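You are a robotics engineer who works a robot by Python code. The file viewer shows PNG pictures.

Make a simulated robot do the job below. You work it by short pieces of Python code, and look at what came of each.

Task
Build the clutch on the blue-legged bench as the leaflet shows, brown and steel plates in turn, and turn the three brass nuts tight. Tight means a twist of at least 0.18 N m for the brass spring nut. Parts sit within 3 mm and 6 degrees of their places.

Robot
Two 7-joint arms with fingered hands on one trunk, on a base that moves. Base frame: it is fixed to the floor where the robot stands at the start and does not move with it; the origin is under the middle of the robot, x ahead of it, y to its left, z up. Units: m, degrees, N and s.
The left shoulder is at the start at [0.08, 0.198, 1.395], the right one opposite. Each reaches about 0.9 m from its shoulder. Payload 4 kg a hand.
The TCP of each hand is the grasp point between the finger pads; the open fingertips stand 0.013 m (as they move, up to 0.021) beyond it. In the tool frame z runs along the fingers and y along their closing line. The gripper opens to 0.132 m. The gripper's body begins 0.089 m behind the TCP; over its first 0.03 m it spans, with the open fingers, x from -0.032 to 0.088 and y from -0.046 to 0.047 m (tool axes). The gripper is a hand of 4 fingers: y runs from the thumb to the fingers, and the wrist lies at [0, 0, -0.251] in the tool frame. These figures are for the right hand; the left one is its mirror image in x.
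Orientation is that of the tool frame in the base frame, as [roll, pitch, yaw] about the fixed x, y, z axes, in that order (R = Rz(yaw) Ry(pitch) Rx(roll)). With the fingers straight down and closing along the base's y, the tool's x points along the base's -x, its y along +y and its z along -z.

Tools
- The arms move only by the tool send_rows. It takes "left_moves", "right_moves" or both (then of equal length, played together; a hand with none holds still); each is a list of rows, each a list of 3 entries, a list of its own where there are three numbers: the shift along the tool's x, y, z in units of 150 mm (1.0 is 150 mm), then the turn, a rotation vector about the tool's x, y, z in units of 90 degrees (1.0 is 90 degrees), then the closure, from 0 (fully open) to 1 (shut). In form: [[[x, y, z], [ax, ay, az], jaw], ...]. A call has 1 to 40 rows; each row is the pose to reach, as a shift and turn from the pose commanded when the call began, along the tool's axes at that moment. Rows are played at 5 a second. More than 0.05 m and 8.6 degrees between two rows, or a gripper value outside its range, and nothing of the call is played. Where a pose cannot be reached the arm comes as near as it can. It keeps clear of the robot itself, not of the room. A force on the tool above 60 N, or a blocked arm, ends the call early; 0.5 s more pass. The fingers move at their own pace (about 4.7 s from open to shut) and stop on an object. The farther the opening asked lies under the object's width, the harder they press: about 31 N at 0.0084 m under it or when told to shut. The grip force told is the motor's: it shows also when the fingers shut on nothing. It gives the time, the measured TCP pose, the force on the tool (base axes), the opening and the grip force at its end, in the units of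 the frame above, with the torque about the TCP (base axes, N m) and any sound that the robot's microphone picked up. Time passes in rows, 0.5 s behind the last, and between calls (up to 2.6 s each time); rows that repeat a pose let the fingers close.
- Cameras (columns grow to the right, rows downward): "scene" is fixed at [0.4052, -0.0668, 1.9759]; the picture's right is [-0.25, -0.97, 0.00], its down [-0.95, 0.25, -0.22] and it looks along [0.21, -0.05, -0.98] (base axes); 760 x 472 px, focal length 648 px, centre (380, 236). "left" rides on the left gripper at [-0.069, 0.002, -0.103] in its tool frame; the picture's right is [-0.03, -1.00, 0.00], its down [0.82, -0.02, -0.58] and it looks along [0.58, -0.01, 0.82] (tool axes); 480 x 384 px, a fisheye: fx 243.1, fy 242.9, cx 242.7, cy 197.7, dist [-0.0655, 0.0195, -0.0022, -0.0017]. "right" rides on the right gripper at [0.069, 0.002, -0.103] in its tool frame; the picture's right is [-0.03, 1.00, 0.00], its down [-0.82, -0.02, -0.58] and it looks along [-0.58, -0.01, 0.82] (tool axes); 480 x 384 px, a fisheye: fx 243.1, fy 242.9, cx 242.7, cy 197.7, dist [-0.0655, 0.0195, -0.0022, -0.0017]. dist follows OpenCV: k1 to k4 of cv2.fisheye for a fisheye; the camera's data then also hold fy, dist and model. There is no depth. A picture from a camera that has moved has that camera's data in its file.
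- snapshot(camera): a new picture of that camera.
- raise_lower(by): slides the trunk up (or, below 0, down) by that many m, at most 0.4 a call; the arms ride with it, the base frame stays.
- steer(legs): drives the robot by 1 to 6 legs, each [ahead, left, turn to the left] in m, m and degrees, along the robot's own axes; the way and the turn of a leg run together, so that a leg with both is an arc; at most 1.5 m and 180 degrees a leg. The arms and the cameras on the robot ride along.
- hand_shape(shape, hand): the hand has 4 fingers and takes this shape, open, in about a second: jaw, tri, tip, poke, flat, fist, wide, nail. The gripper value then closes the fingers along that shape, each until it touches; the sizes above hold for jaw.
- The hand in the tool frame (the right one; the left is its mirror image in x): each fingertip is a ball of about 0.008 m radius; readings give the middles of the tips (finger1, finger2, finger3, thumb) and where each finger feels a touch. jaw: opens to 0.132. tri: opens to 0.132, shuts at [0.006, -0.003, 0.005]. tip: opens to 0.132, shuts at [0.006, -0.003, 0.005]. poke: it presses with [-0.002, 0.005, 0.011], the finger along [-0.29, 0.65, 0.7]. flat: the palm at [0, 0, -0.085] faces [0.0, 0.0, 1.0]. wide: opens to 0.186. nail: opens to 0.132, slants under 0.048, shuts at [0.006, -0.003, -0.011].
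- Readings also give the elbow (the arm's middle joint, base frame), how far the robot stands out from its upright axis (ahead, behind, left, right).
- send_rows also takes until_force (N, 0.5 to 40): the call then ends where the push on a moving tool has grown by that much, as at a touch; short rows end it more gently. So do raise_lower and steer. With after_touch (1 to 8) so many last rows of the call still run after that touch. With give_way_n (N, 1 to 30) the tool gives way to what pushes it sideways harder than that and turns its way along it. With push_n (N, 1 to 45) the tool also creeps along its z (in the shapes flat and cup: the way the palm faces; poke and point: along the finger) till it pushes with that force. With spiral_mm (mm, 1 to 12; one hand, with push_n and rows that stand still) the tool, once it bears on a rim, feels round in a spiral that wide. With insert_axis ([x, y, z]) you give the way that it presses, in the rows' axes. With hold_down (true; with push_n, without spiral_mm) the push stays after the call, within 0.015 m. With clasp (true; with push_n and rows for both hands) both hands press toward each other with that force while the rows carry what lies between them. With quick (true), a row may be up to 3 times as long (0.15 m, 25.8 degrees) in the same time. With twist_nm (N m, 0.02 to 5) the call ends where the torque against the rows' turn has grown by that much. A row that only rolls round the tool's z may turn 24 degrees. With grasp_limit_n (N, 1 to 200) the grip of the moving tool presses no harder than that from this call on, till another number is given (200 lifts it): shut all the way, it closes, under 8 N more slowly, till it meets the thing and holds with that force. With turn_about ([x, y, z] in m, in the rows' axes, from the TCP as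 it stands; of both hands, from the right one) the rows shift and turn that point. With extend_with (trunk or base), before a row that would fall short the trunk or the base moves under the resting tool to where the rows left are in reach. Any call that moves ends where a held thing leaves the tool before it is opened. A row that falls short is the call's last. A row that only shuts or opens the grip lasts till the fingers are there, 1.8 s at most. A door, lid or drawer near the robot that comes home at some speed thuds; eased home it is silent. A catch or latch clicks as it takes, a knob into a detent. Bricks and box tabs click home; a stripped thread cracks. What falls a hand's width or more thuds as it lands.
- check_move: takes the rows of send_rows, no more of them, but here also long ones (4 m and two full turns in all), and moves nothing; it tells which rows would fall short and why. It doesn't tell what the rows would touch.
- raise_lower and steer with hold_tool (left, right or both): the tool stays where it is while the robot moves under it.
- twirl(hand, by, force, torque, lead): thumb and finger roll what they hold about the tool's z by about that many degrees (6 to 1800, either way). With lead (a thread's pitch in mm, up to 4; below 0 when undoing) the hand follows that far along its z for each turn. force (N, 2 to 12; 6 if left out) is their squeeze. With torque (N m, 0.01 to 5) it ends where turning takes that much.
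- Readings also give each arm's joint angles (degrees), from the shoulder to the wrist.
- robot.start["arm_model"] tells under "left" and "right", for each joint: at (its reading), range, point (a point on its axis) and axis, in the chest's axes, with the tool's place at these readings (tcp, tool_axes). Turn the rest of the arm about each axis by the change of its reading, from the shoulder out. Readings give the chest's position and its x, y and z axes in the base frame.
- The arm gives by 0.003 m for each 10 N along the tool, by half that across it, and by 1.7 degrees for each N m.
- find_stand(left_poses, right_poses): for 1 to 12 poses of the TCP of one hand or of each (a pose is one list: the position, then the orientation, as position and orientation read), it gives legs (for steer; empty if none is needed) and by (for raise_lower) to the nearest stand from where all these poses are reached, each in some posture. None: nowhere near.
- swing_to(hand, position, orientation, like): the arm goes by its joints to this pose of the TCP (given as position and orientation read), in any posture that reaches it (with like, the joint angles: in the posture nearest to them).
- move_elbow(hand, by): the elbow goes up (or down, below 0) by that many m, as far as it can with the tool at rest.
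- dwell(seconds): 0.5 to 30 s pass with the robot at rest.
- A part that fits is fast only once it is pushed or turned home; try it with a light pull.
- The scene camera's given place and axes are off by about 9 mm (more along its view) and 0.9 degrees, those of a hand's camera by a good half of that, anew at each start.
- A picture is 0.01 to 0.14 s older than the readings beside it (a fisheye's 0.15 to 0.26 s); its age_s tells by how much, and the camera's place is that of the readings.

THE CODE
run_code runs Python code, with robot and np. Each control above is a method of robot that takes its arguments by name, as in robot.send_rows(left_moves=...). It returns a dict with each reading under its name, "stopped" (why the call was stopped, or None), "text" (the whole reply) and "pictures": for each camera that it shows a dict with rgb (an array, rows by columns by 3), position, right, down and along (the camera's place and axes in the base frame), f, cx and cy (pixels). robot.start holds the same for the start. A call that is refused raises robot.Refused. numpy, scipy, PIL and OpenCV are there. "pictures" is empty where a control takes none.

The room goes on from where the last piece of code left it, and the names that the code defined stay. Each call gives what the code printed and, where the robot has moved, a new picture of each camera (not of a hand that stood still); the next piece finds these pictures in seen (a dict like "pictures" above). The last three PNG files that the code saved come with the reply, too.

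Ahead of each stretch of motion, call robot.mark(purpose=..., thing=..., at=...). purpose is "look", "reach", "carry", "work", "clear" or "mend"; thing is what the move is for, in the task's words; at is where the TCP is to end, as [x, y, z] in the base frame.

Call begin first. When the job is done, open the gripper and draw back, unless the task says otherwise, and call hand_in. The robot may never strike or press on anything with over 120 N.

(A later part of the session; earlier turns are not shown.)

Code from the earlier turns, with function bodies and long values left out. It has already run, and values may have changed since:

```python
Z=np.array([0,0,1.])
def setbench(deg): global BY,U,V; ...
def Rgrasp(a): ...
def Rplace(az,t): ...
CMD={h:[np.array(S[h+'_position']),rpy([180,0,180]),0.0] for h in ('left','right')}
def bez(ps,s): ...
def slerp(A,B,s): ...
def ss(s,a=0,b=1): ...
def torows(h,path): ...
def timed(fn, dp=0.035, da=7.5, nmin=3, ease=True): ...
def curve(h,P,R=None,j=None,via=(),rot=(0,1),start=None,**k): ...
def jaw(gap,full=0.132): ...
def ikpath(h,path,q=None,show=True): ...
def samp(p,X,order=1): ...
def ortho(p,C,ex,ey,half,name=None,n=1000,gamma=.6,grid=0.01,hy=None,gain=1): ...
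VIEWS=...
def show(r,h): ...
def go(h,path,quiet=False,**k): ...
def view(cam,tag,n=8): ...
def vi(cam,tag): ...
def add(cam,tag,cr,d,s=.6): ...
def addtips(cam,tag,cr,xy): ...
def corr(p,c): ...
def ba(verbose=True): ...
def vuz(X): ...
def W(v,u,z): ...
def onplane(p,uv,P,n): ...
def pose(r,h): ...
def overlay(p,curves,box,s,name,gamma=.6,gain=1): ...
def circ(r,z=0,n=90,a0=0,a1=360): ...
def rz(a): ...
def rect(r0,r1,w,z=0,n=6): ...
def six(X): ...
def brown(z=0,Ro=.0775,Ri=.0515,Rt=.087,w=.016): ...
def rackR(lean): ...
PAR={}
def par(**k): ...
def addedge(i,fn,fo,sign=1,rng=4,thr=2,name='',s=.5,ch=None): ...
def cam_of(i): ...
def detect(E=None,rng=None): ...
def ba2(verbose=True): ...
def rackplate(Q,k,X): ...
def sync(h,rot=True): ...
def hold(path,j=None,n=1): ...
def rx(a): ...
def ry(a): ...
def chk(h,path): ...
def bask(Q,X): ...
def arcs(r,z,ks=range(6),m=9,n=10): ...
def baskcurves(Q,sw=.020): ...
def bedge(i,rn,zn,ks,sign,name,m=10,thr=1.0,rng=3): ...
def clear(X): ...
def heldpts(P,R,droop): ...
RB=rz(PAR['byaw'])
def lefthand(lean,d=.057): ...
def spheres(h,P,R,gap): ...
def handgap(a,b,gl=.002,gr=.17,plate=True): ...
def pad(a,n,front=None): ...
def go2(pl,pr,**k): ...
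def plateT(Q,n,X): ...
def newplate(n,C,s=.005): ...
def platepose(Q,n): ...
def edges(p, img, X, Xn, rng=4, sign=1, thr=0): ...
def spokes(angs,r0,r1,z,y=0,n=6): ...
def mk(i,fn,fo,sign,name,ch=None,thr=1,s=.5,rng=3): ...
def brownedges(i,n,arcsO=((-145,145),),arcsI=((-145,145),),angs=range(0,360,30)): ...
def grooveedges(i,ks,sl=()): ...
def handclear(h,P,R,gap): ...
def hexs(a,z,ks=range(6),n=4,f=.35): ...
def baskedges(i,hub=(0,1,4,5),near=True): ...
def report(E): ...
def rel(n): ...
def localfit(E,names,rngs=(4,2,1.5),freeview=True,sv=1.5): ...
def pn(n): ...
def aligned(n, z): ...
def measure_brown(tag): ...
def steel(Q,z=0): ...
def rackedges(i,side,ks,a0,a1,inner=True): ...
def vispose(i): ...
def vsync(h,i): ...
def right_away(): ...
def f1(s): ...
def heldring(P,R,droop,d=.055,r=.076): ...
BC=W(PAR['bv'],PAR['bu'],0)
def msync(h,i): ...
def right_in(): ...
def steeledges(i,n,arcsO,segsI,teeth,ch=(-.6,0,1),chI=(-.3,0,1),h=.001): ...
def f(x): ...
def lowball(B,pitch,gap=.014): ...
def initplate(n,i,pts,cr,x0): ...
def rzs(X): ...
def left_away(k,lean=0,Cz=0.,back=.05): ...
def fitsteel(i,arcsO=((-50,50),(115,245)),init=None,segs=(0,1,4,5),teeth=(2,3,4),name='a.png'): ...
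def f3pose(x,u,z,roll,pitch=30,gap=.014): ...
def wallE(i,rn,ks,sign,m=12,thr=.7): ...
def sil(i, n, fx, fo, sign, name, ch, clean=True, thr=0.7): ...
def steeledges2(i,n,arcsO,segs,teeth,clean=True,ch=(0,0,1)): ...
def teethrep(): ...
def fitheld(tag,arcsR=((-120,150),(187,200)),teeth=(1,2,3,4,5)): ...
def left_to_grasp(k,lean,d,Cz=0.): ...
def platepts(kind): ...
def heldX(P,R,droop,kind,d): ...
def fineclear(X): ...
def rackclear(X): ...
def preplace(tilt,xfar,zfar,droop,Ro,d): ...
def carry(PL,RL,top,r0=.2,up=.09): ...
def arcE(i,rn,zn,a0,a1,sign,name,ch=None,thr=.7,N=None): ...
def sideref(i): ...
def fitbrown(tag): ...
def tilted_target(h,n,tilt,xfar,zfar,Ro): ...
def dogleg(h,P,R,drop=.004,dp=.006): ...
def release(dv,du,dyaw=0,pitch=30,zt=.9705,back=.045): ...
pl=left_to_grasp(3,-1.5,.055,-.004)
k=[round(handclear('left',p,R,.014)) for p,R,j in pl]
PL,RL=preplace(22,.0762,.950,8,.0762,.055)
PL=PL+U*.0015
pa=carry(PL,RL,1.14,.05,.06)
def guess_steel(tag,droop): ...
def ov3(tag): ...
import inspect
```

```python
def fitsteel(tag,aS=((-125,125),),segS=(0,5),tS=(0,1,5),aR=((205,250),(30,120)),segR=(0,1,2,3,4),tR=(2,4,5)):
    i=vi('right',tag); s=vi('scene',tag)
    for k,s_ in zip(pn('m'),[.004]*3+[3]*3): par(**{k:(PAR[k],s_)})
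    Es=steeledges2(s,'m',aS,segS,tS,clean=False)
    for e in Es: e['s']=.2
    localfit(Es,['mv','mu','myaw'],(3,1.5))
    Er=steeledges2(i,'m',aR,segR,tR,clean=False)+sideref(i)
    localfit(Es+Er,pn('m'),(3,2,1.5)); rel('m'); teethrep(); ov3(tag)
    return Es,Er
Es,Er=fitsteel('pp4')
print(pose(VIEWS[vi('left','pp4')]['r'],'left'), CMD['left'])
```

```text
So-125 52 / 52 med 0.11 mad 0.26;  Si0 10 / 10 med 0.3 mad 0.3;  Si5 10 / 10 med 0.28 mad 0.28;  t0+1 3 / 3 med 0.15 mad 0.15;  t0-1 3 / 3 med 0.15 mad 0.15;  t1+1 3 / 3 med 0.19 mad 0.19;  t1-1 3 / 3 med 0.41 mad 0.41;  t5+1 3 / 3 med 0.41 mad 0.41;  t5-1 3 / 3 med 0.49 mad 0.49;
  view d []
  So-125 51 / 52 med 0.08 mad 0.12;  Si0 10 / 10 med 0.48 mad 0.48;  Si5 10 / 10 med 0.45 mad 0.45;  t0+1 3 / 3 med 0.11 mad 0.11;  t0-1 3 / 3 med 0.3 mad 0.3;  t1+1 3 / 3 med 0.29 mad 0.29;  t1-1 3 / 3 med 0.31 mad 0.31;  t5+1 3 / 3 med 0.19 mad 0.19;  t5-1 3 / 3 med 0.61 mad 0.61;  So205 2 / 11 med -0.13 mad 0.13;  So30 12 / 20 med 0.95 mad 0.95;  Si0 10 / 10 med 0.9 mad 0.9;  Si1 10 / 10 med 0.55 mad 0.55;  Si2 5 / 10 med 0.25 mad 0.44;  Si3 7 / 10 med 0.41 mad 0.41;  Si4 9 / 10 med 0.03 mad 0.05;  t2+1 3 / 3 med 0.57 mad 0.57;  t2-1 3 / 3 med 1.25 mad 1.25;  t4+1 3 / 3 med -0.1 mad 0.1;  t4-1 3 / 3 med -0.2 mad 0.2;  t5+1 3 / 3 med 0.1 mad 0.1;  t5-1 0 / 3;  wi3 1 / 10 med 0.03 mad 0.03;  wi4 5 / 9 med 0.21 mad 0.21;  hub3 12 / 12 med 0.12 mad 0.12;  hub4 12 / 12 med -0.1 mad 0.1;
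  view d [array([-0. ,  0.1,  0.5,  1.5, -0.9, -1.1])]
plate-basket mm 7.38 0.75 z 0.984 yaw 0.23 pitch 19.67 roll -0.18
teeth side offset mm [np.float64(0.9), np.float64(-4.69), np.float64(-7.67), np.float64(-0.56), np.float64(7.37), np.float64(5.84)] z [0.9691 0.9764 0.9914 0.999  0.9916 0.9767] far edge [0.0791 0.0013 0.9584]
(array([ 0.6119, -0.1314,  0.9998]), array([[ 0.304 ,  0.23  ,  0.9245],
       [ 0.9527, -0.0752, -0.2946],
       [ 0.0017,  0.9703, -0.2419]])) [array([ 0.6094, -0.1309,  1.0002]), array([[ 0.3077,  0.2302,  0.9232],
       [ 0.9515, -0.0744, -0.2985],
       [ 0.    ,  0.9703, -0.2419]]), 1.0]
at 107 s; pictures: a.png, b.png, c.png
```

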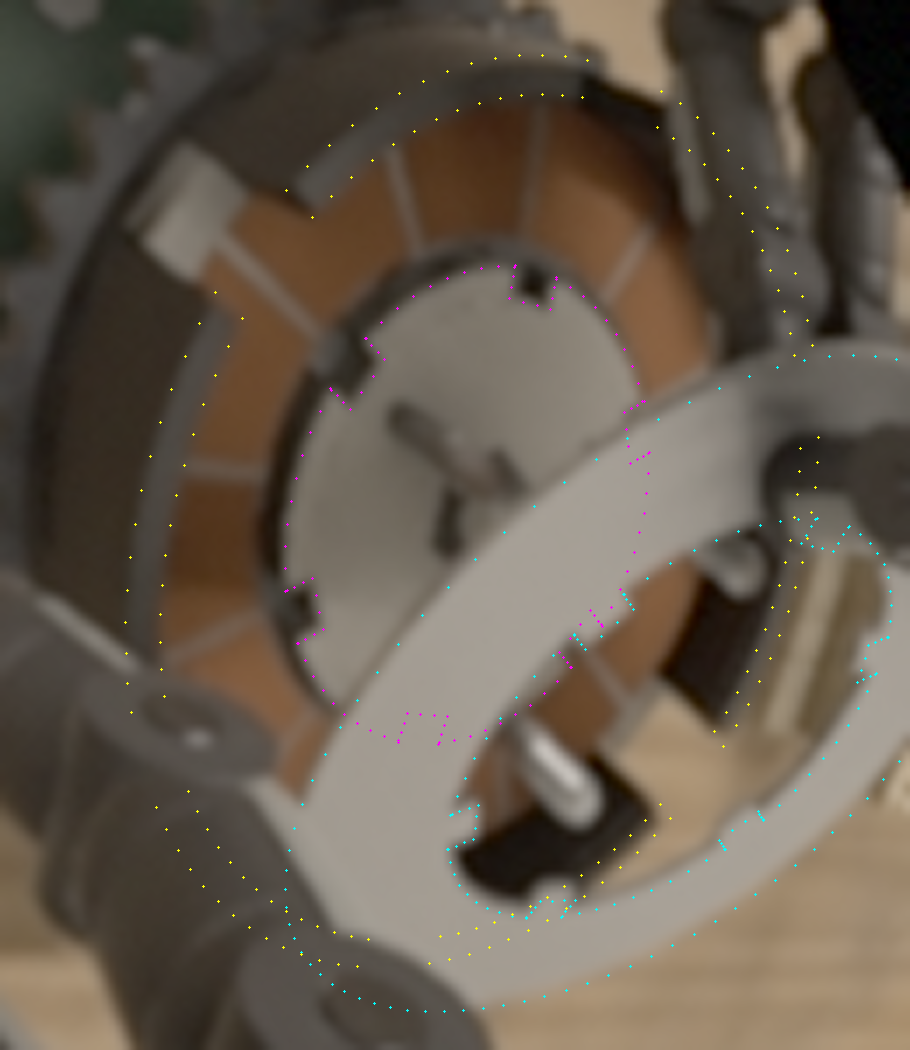

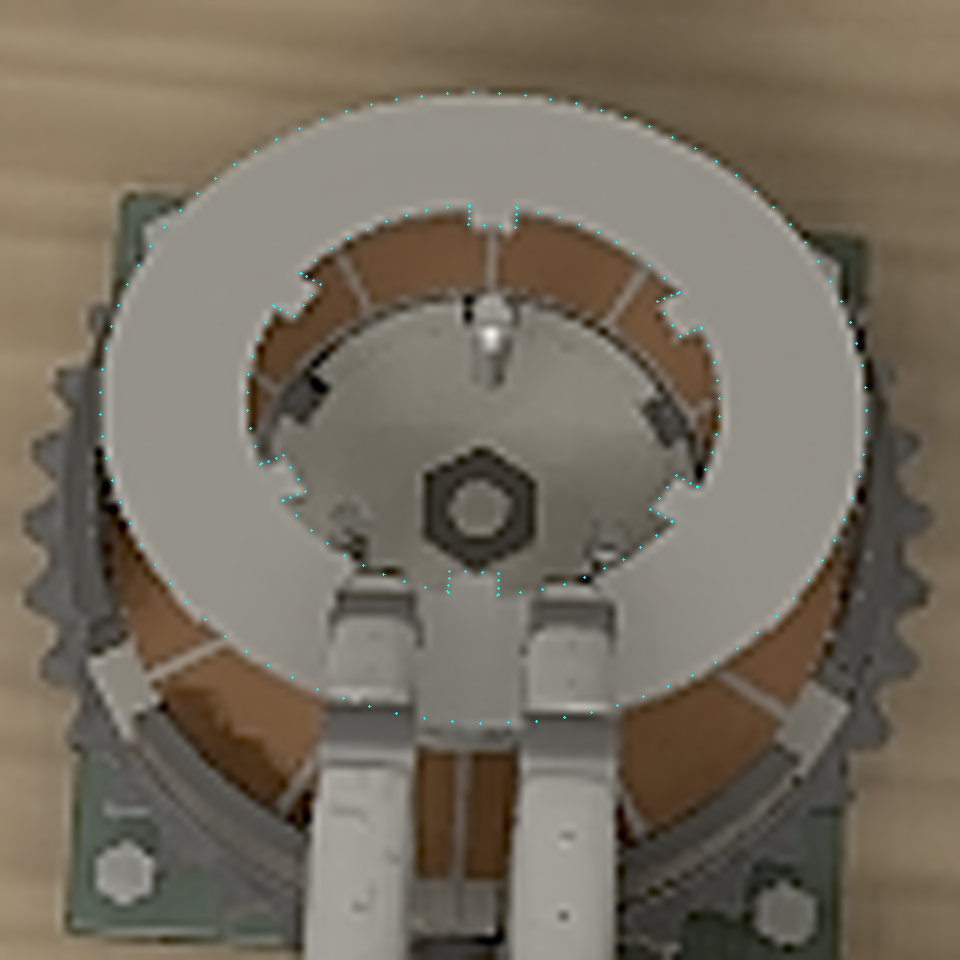

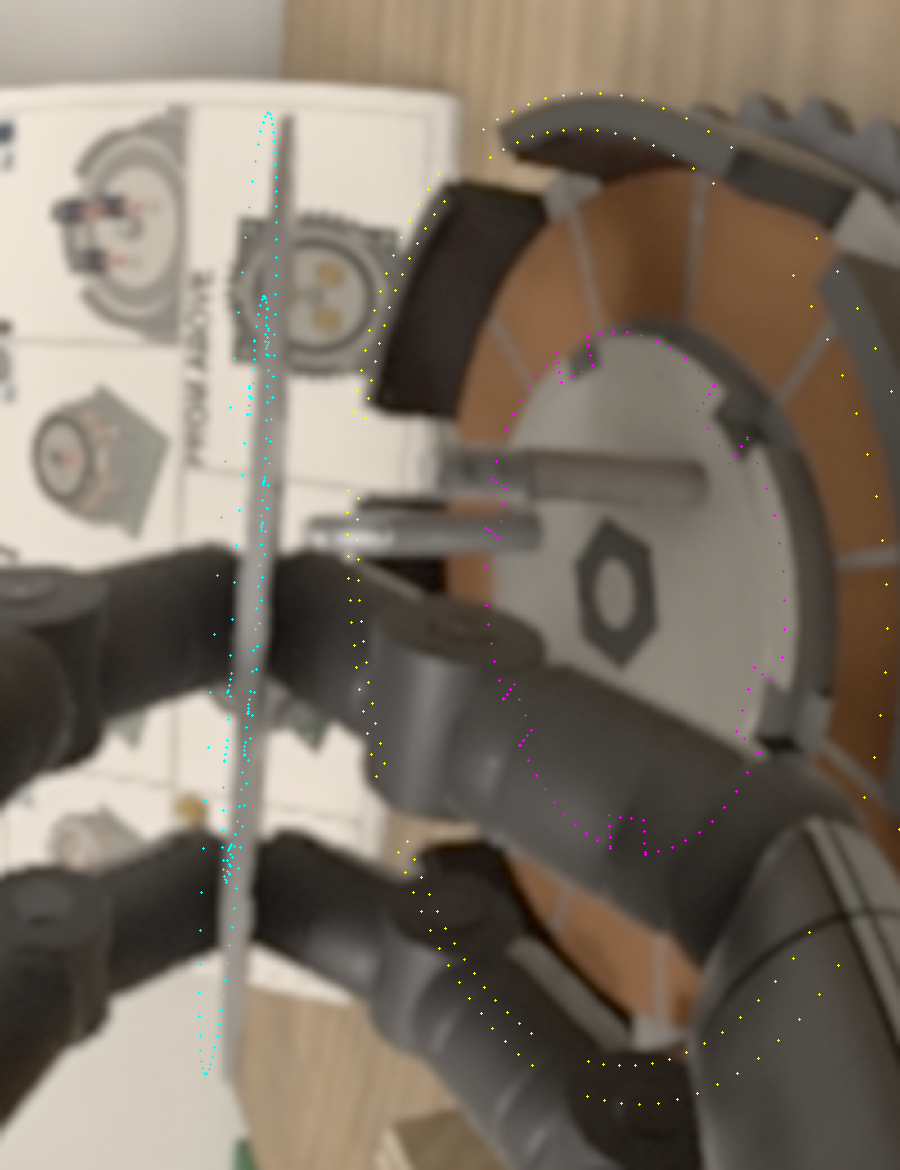

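```python
msync('left',vi('left','pp4'))
PAR['mp']=19.3; PAR['mz']=.9834
P,R=tilted_target('left','m',23,.0762,.9192,PAR['So']); P=P-U*.0004
print(P,vuz(P),np.degrees(np.arcsin(-R[2,2])))
pa=dogleg('left',P,R); print(len(pa)); chk('left',pa)
robot.mark(purpose='carry',thing='second steel plate',at=[float(x) for x in P])
r=go('left',pa,until_force=6)
for c in ('left','right','scene'): view(c,'dn4')
C,Rp=platepose(PAR,'m'); Rt=rz(BY+PAR['byaw'])@ry(23); Ct=vuz(BC+RB@V*.0762+Z*.9192-Rt[:,0]*PAR['So']); PAR.update(mv=Ct[0],mu=Ct[1],mz=Ct[2],mp=23,myaw=.18,mr=0)
rel('m'); ov3('dn4')
```

```text
[ 0.6111 -0.1324  0.9691] [0.622  0.064  0.9691] 17.76787147253736
9
every row is in reach
t 109.8 stopped: None | pos [ 0.6097 -0.1324  0.9689] err mm [-1.4  0.  -0.2] rot err [-0.32 -0.18 -0.28]
  F [0.1, 0.1, -2.1] T [0.07, 0.07, -0.02] gap 0.0 grip 30.7 q [-40.2, -2.8, 25.4, 66.3, 119.9, 31.5, -132.3] chest z 1.395
  tips [[-0.0183, 0.0065, 0.004], [0.0181, 0.0064, 0.004], [0.0178, -0.0045, 0.0037], [-0.0187, -0.0056, 0.0038]]
   {'left_touch': [[-0.0184, 0.0019, 0.004], [0.0175, 0.0017, 0.0033], [0.0178, 0.0003, 0.005], [-0.0176, 0.0003, 0.0042]], "left joints allow a turn about the tool's z of": [90.0, -310.0]}
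plate-basket mm 6.06 0.02 z 0.949 yaw 0.0 pitch 23 roll 0
at 110 s; pictures: scene, left, a.png, b.png, c.png
```

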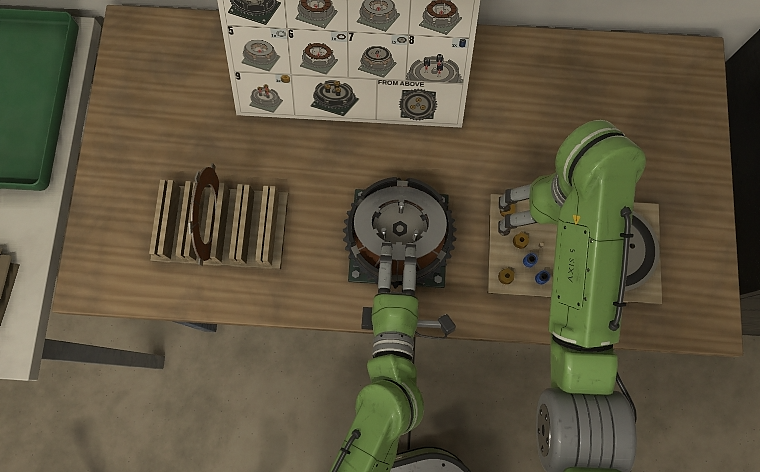

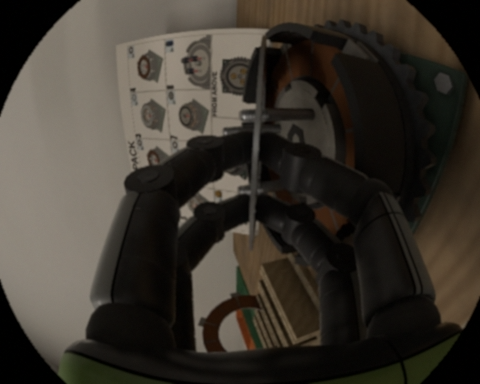

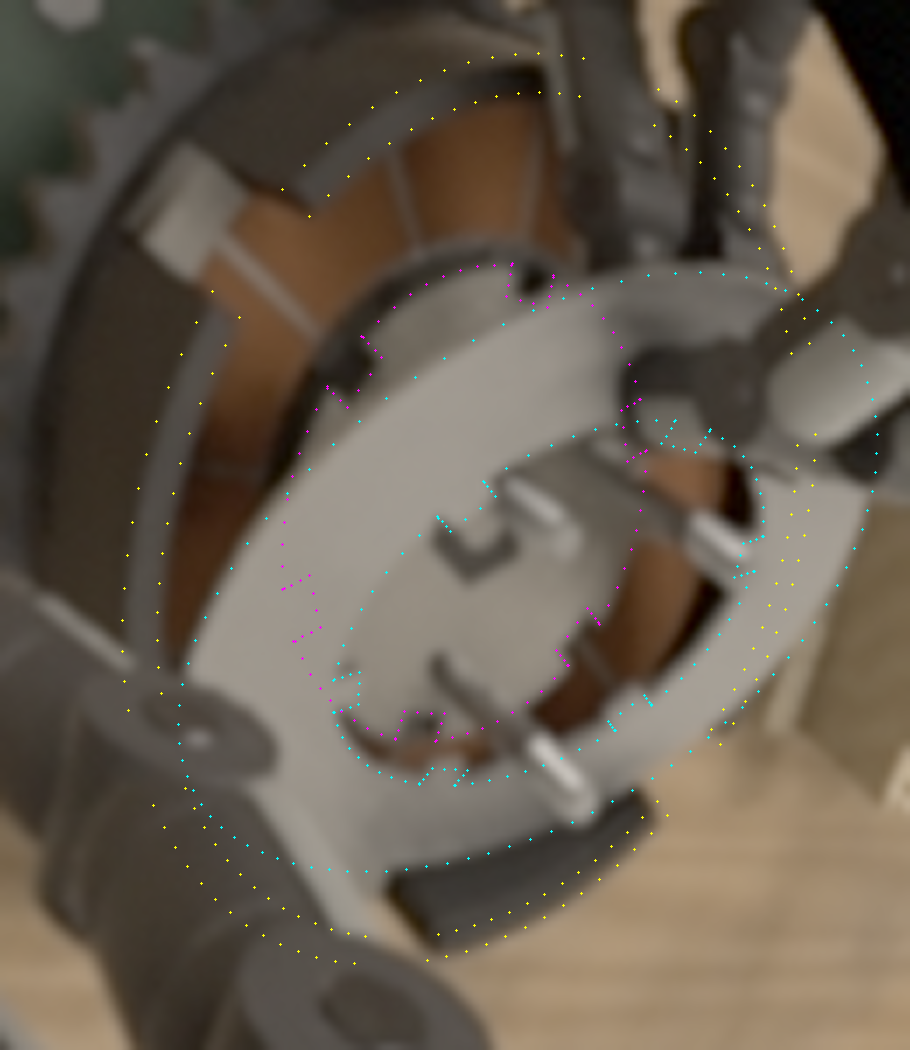

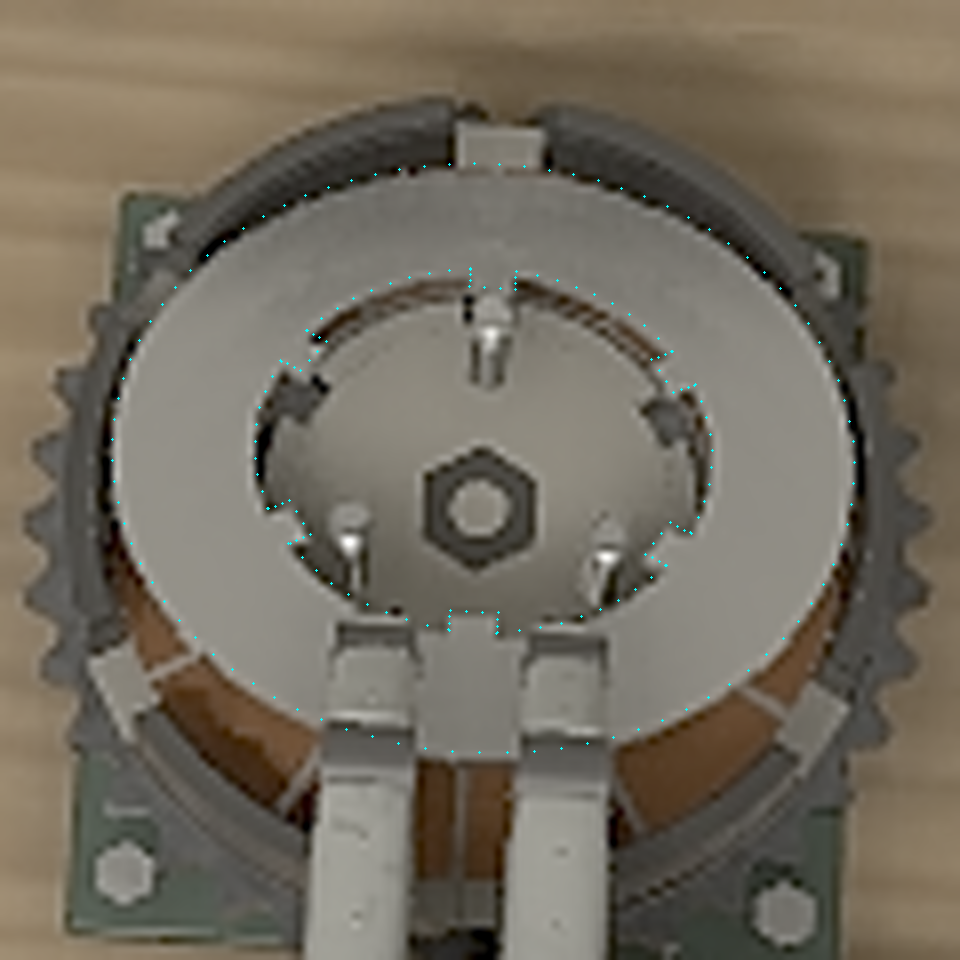

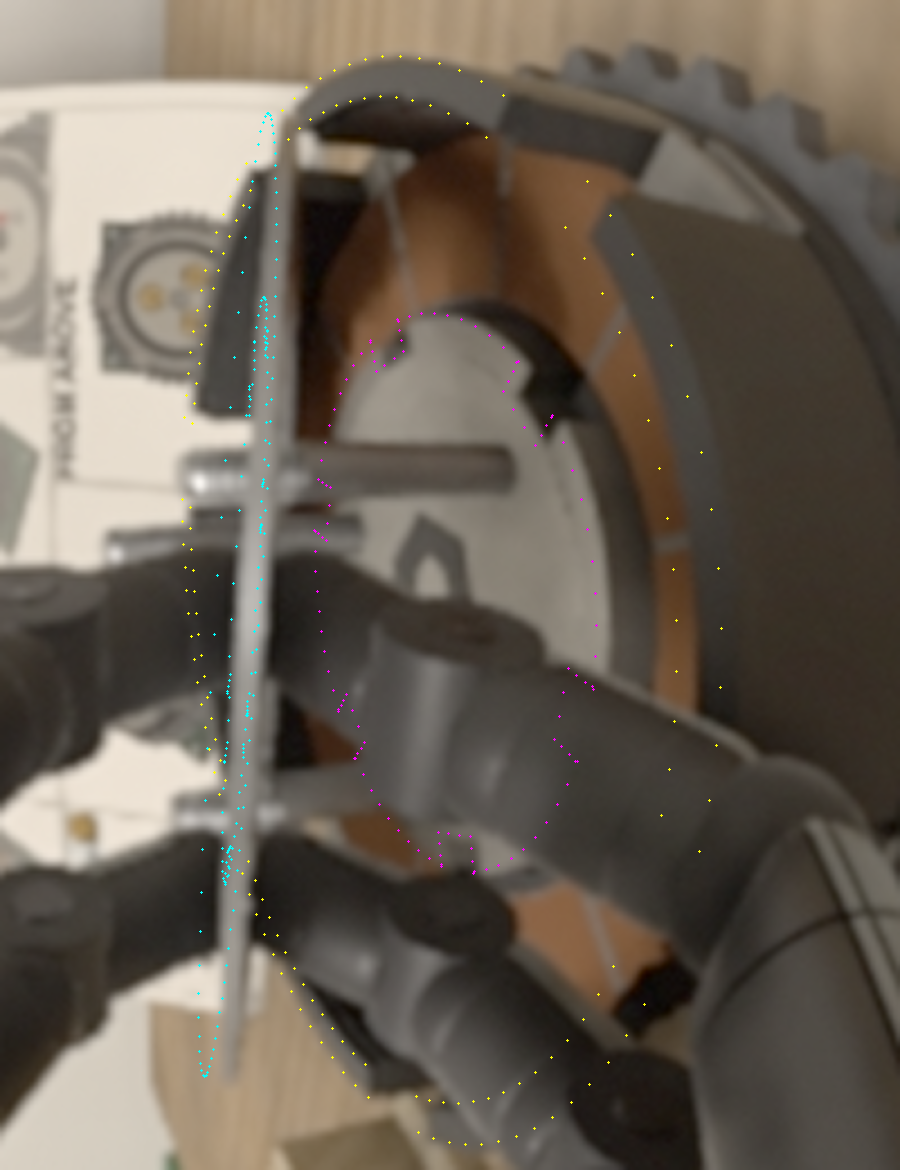

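```python
Es,Er=fitsteel('dn4',aS=((-150,-12),(12,150)),segS=(0,1,4,5),tS=(0,1,2,4,5),aR=((205,300),(10,120)),segR=(0,1,3,5),tR=(0,1))
# constrained alternative: far edge on the brown plate, pinch at the measured tips
P,R=pose(VIEWS[vi('left','dn4')]['r'],'left'); B=P+R@np.array([0,.001,.004]); print(vuz(B-BC))
C,Rp=platepose(PAR,'m'); print('pinch in plate frame',Rp.T@(B-C))
```

```text
So-150 29 / 29 med 0.16 mad 0.21;  So12 28 / 29 med 0.14 mad 0.19;  Si0 10 / 10 med 0.4 mad 0.4;  Si1 10 / 10 med 0.03 mad 0.14;  Si4 10 / 10 med 0.13 mad 0.13;  Si5 10 / 10 med 0.2 mad 0.2;  t0+1 3 / 3 med 0.26 mad 0.26;  t0-1 3 / 3 med 0.24 mad 0.24;  t1+1 3 / 3 med 0.25 mad 0.25;  t1-1 3 / 3 med 0.55 mad 0.55;  t2+1 3 / 3 med 0.62 mad 0.62;  t2-1 3 / 3 med 0.48 mad 0.48;  t4+1 3 / 3 med 0.42 mad 0.42;  t4-1 3 / 3 med 0.18 mad 0.18;  t5+1 3 / 3 med 0.35 mad 0.35;  t5-1 3 / 3 med 0.85 mad 0.85;
  view d []
  So-150 29 / 29 med 0.08 mad 0.2;  So12 29 / 29 med 0.1 mad 0.12;  Si0 10 / 10 med 0.7 mad 0.7;  Si1 10 / 10 med -0.0 mad 0.11;  Si4 10 / 10 med 0.11 mad 0.11;  Si5 10 / 10 med 0.19 mad 0.19;  t0+1 3 / 3 med 0.1 mad 0.1;  t0-1 3 / 3 med 0.3 mad 0.3;  t1+1 3 / 3 med 0.4 mad 0.4;  t1-1 3 / 3 med 0.3 mad 0.3;  t2+1 3 / 3 med 0.69 mad 0.69;  t2-1 3 / 3 med 0.3 mad 0.3;  t4+1 3 / 3 med 0.49 mad 0.49;  t4-1 3 / 3 med 0.01 mad 0.01;  t5+1 3 / 3 med 0.31 mad 0.31;  t5-1 3 / 3 med 0.79 mad 0.79;  So205 19 / 21 med 0.37 mad 0.49;  So10 23 / 24 med 0.12 mad 0.22;  Si0 8 / 10 med -0.12 mad 0.12;  Si1 9 / 10 med 0.28 mad 0.28;  Si3 7 / 10 med 0.8 mad 0.8;  Si5 10 / 10 med 0.3 mad 0.3;  t0+1 3 / 3 med 0.72 mad 0.72;  t0-1 3 / 3 med 0.88 mad 0.88;  t1+1 3 / 3 med 0.31 mad 0.31;  t1-1 3 / 3 med 0.1 mad 0.1;  wi3 4 / 10 med 0.23 mad 0.23;  wi4 0 / 9;  hub3 12 / 12 med -0.15 mad 0.15;  hub4 6 / 12 med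 0.03 mad 0.13;
  view d [array([-1. , -0.5, -0.4,  2.5,  1.3,  1.9])]
plate-basket mm 5.12 0.18 z 0.9493 yaw -0.28 pitch 23.53 roll -0.82
teeth side offset mm [np.float64(-0.04), np.float64(-2.77), np.float64(-6.14), np.float64(-0.36), np.float64(5.93), np.float64(2.89)] z [0.9315 0.9399 0.9577 0.9671 0.9587 0.9409] far edge [0.075  0.     0.9189]
[-0.045   0.      0.9687]
pinch in plate frame [-0.0537 -0.0002 -0.0023]
at 110 s; pictures: a.png, b.png, c.png
```

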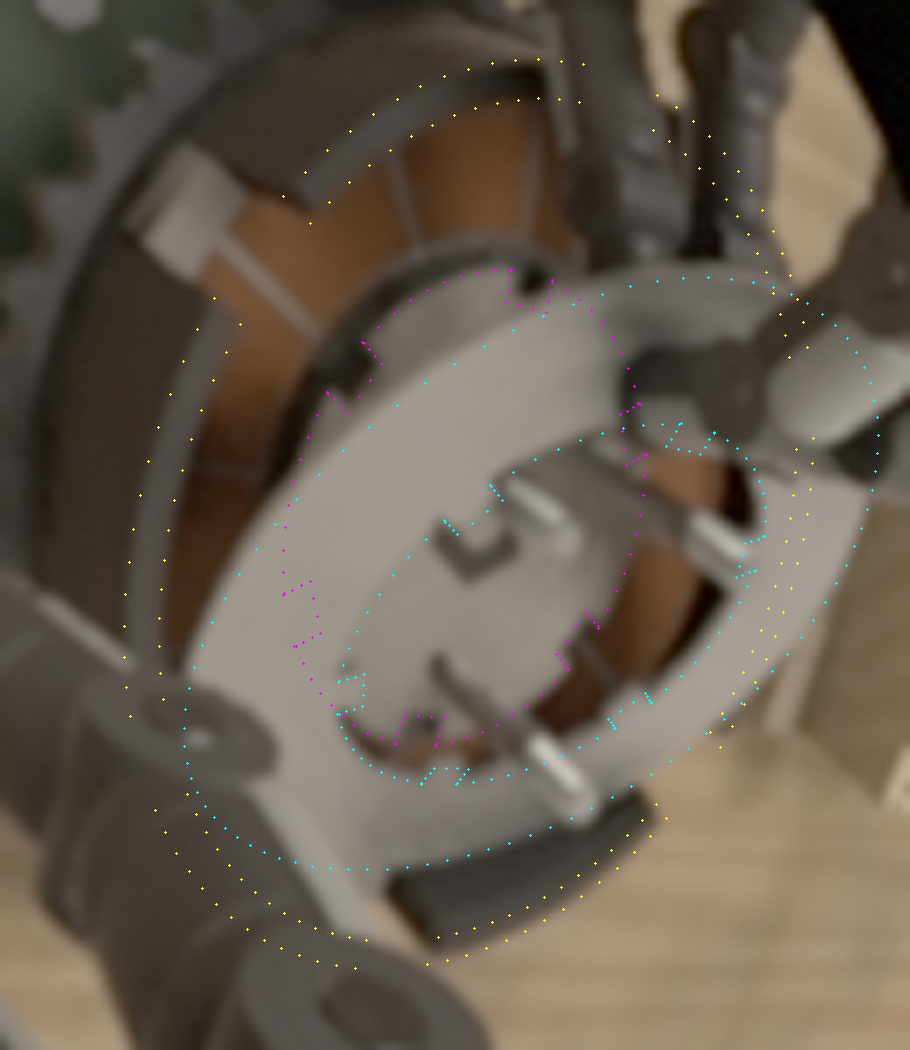

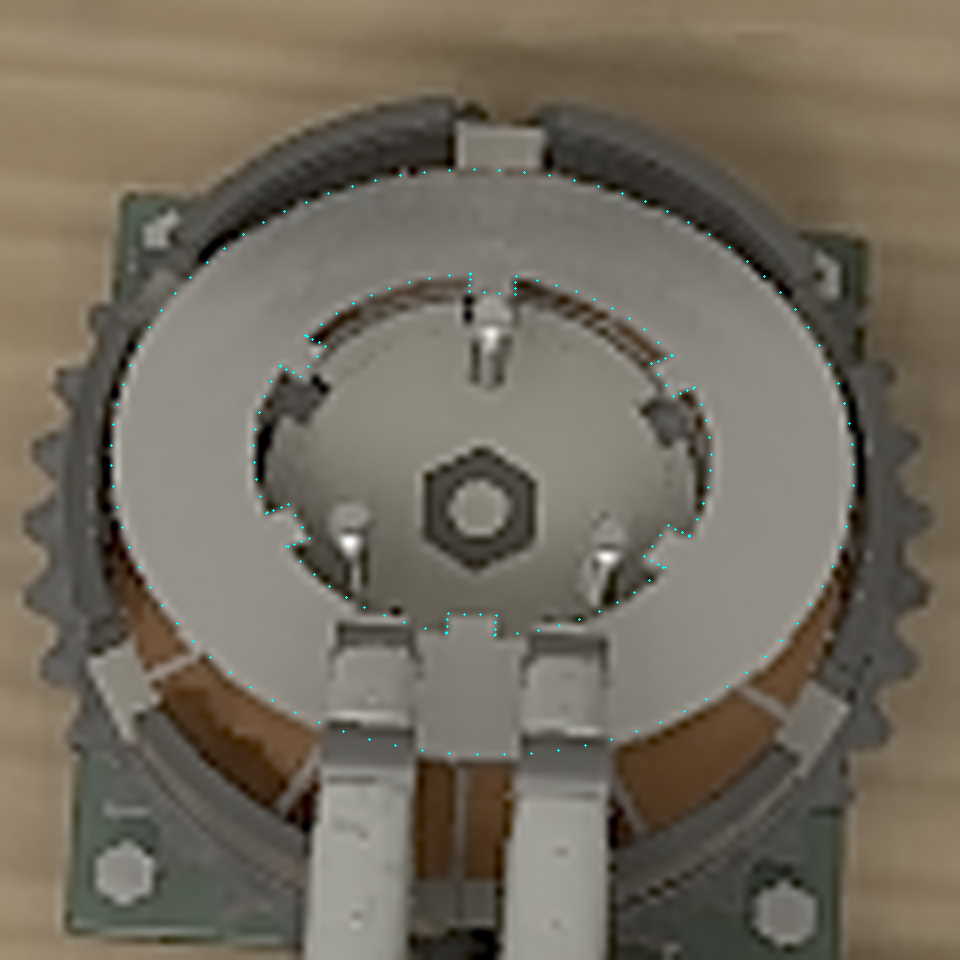

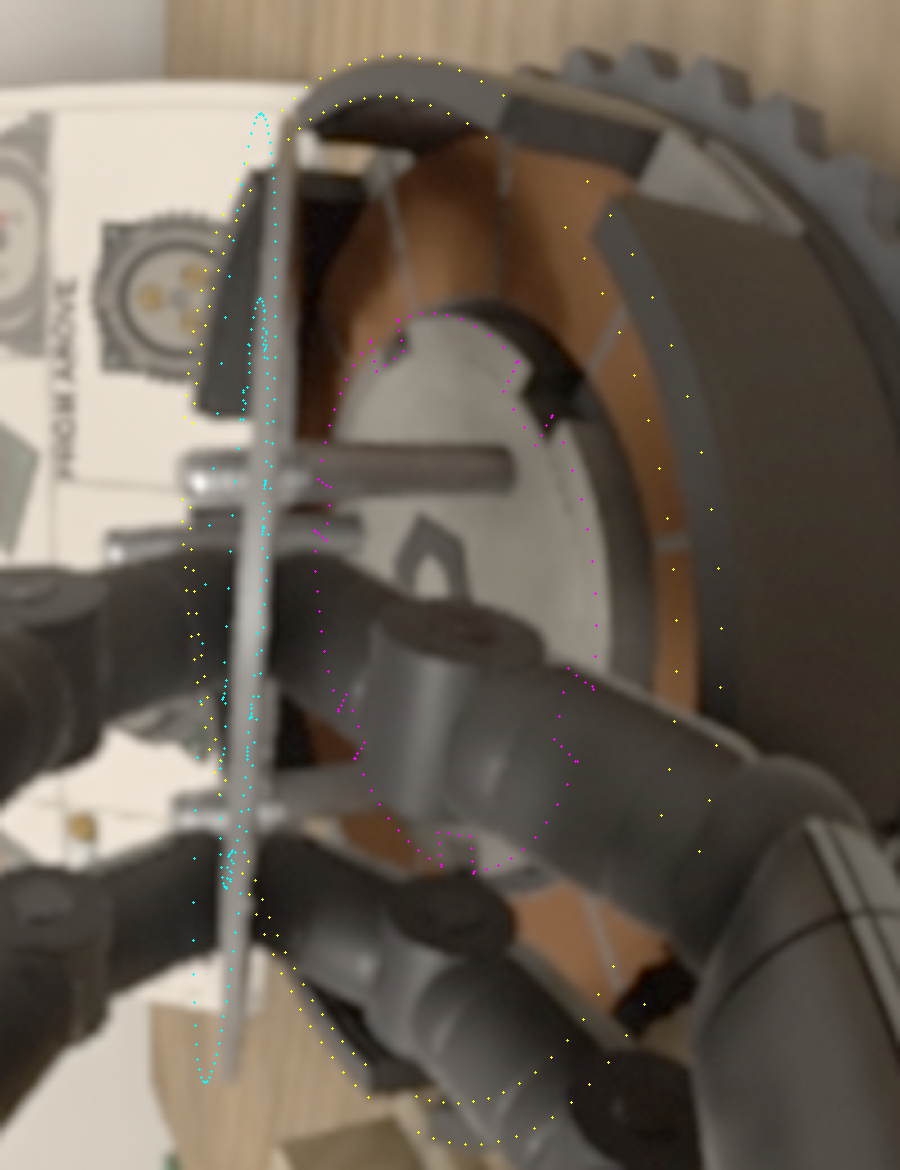

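```python
msync('left',vi('left','dn4'))
pa=release(.001,-.0002,.2); chk('left',pa); print(len(pa))
robot.mark(purpose='clear',thing='second steel plate',at=[float(x) for x in pa[-1][0]])
r=go('left',pa); print(r['text'][-300:])
for c in ('left','right','scene'): view(c,'rl4')
PAR.update(mv=PAR['bv'],mu=PAR['bu'],mz=.9189,mp=0,myaw=.18,mr=0)
def ov3b(tag):
    cs=[plateT(PAR,'m',steel(PAR,.0013))]
    overlay(cam_of(vi('right',tag)),cs,(350,70,480,220),7,'a.png',.6,1.3); overlay(cam_of(vi('scene',tag)),cs,(340,165,460,285),8,'b.png'); overlay(cam_of(vi('left',tag)),cs,(150,30,350,260),5,'c.png',.6,1.5)
ov3b('rl4')
```

```text
every row is in reach
13
t 113.7 stopped: None | pos [ 0.571  -0.1185  0.973 ] err mm [2.2 0.5 1.5] rot err [ 0.47 -0.05  0.2 ]
  F [0.1, 0.9, -0.5] T [0.01, 0.0, -0.02] gap 0.0158 grip 0.1 q [-41.8, -13.6, 40.4, 69.8, 135.4, 50.6, -157.2] chest z 1.3942
  tips [[-0.0178, 0.0156, 0.0044], [0.018, 0.0158, 0.0051], [0.0178, -0.016, 0.0047], [-0.0199, -0.0146, 0.0053]]
   {"left joints allow a turn about the tool's z of": [20.0, -330.0]}
 allow a turn about the tool's z of: [20.0, -330.0]
trunk travel left (down, up): [-0.805, 0.035]
robot x, y, heading: [0.0002, 0.0029, -0.1]
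stands out: [0.641, 0.275, 0.305, 0.432]
chest position: [0.0027, -0.0008, 1.3942]
chest axes: [[1.0, 0.0, -0.0022], [0.0, 1.0, 0.001], [0.0022, -0.001, 1.0]]
at 114 s; pictures: scene, left, a.png, b.png, c.png
```

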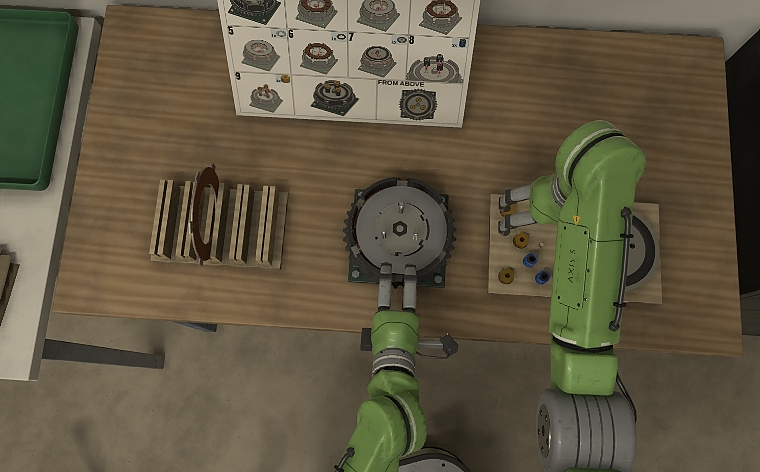

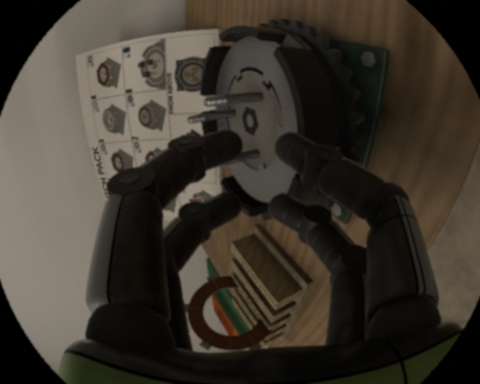

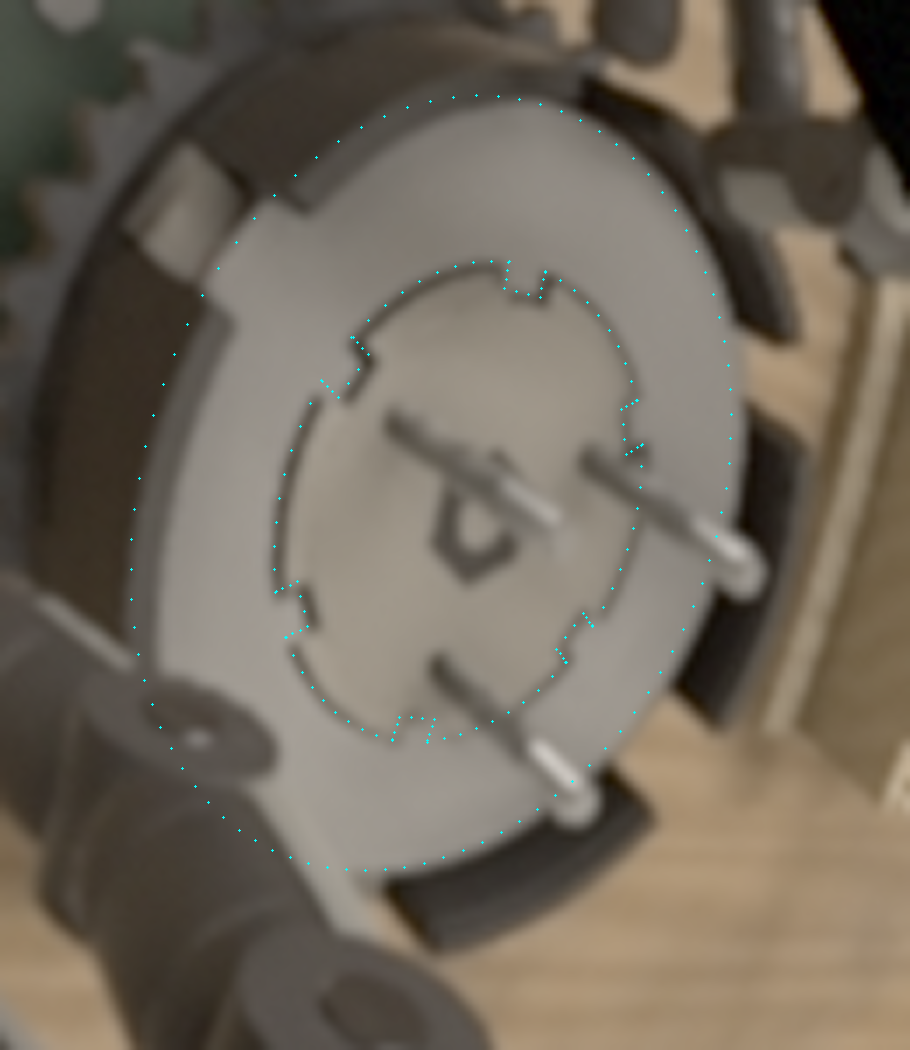

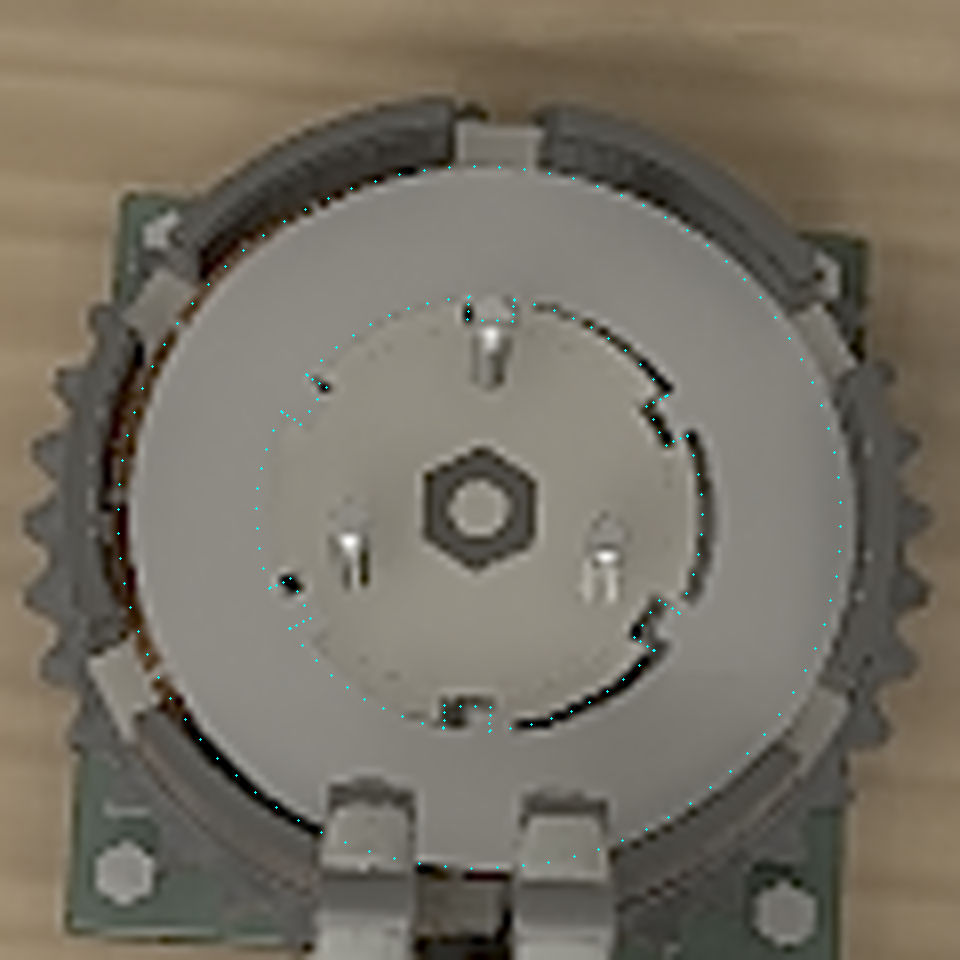

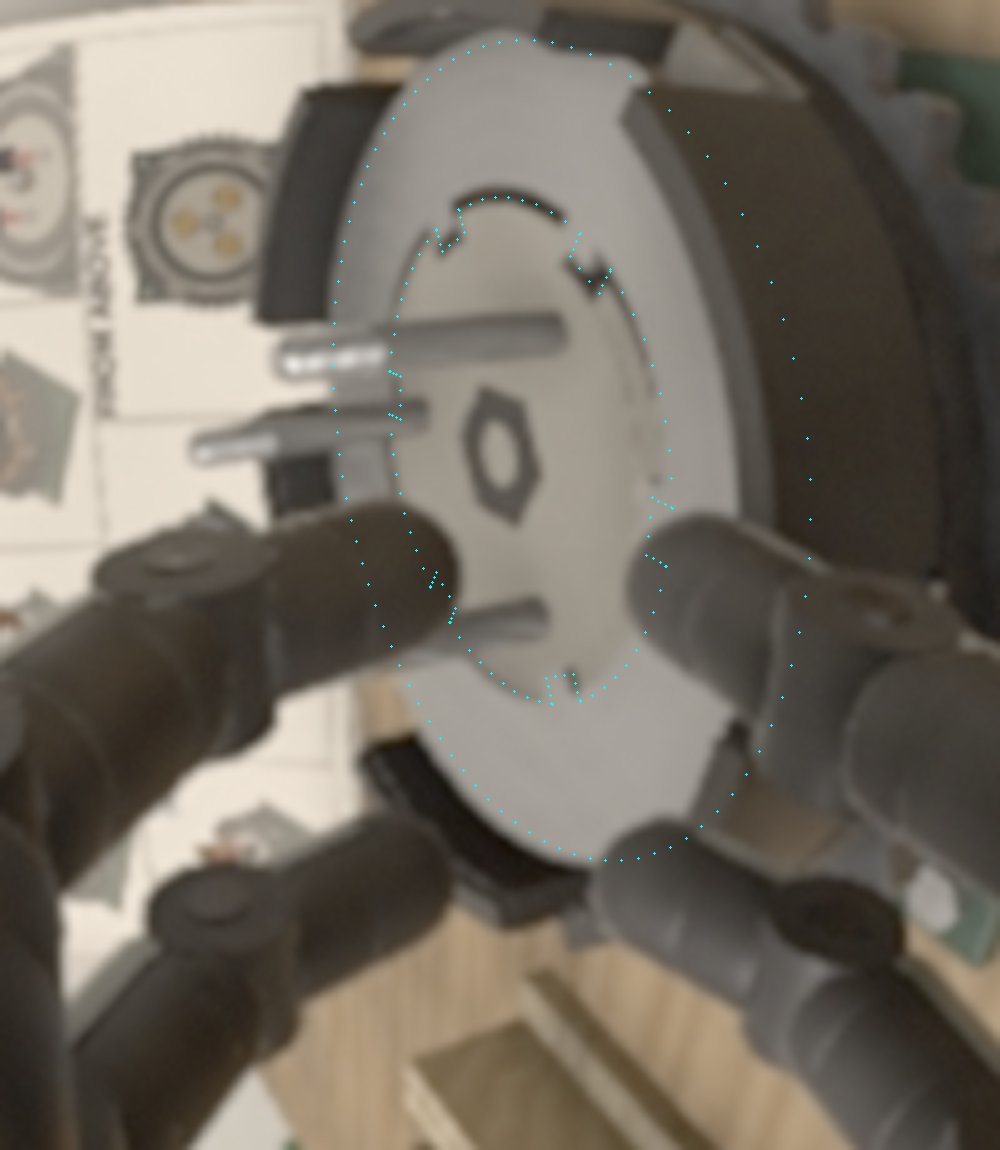

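```python
tag='rl4'; i=vi('right',tag); s=vi('scene',tag); il=vi('left',tag)
PAR.update(mv=PAR['bv']-.0005,mu=PAR['bu']-.0023,mz=.9229,mp=0,myaw=1.2,mr=0)
cs=[plateT(PAR,'m',steel(PAR,.0013))]+baskcurves(PAR)[2:3]
overlay(cam_of(i),cs,(380,98,450,182),12,'a.png',.6,1.3); overlay(cam_of(s),cs,(365,195,435,265),14,'b.png'); overlay(cam_of(il),cs,(215,55,300,185),9,'c.png',.6,1.5)
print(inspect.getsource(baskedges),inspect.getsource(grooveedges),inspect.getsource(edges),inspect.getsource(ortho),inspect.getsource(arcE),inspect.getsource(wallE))
```

```text
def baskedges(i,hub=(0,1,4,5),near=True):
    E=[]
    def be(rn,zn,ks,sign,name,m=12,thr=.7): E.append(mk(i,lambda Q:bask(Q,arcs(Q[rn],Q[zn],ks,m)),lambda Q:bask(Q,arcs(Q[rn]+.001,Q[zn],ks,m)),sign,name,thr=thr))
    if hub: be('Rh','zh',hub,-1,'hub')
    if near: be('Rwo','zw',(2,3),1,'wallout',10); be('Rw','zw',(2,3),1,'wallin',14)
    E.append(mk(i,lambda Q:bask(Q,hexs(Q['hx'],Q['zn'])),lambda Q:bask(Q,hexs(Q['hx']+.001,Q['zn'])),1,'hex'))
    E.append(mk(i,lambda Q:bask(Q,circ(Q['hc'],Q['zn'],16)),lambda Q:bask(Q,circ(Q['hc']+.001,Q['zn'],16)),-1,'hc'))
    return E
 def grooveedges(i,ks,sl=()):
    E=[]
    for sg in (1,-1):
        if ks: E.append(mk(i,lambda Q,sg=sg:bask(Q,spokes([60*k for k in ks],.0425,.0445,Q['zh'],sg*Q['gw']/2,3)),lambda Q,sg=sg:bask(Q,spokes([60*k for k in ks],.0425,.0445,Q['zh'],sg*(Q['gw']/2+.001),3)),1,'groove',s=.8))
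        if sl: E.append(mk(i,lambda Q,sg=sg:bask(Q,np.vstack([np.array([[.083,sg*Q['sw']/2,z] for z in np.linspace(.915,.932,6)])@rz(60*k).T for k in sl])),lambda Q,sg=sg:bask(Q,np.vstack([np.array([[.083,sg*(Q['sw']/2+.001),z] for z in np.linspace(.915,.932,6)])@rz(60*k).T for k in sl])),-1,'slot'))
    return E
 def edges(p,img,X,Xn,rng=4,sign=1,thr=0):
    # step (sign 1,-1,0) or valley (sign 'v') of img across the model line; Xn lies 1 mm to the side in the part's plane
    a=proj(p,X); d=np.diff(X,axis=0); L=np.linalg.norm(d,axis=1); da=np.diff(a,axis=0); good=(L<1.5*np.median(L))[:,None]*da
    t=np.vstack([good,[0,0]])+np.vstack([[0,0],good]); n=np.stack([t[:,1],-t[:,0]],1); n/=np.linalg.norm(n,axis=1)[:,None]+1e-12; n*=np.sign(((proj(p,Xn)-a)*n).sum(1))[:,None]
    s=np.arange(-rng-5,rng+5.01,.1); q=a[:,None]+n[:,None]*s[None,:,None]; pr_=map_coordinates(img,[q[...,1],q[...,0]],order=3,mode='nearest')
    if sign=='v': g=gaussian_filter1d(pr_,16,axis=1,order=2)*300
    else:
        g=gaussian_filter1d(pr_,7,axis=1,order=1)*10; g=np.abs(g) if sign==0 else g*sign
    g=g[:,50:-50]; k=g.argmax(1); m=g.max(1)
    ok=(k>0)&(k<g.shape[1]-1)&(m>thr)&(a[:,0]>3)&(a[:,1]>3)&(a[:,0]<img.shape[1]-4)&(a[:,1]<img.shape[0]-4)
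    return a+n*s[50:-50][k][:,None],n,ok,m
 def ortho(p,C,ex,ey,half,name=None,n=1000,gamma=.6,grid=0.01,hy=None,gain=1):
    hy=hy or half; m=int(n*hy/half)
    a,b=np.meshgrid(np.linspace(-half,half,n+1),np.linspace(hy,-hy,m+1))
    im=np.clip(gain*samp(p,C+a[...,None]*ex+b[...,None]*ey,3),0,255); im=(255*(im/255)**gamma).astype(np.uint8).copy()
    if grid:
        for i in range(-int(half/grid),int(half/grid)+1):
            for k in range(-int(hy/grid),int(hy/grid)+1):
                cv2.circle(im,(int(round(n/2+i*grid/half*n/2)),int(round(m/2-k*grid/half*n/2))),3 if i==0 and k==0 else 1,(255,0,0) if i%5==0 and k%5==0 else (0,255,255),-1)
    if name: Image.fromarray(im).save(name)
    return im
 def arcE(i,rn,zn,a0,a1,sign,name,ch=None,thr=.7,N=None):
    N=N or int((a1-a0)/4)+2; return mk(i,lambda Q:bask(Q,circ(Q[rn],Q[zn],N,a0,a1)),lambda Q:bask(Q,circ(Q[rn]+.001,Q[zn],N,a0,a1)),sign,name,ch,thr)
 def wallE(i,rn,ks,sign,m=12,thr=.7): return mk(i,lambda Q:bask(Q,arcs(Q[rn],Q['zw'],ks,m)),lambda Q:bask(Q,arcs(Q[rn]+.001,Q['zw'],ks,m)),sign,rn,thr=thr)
at 114 s; pictures: a.png, b.png, c.png
```

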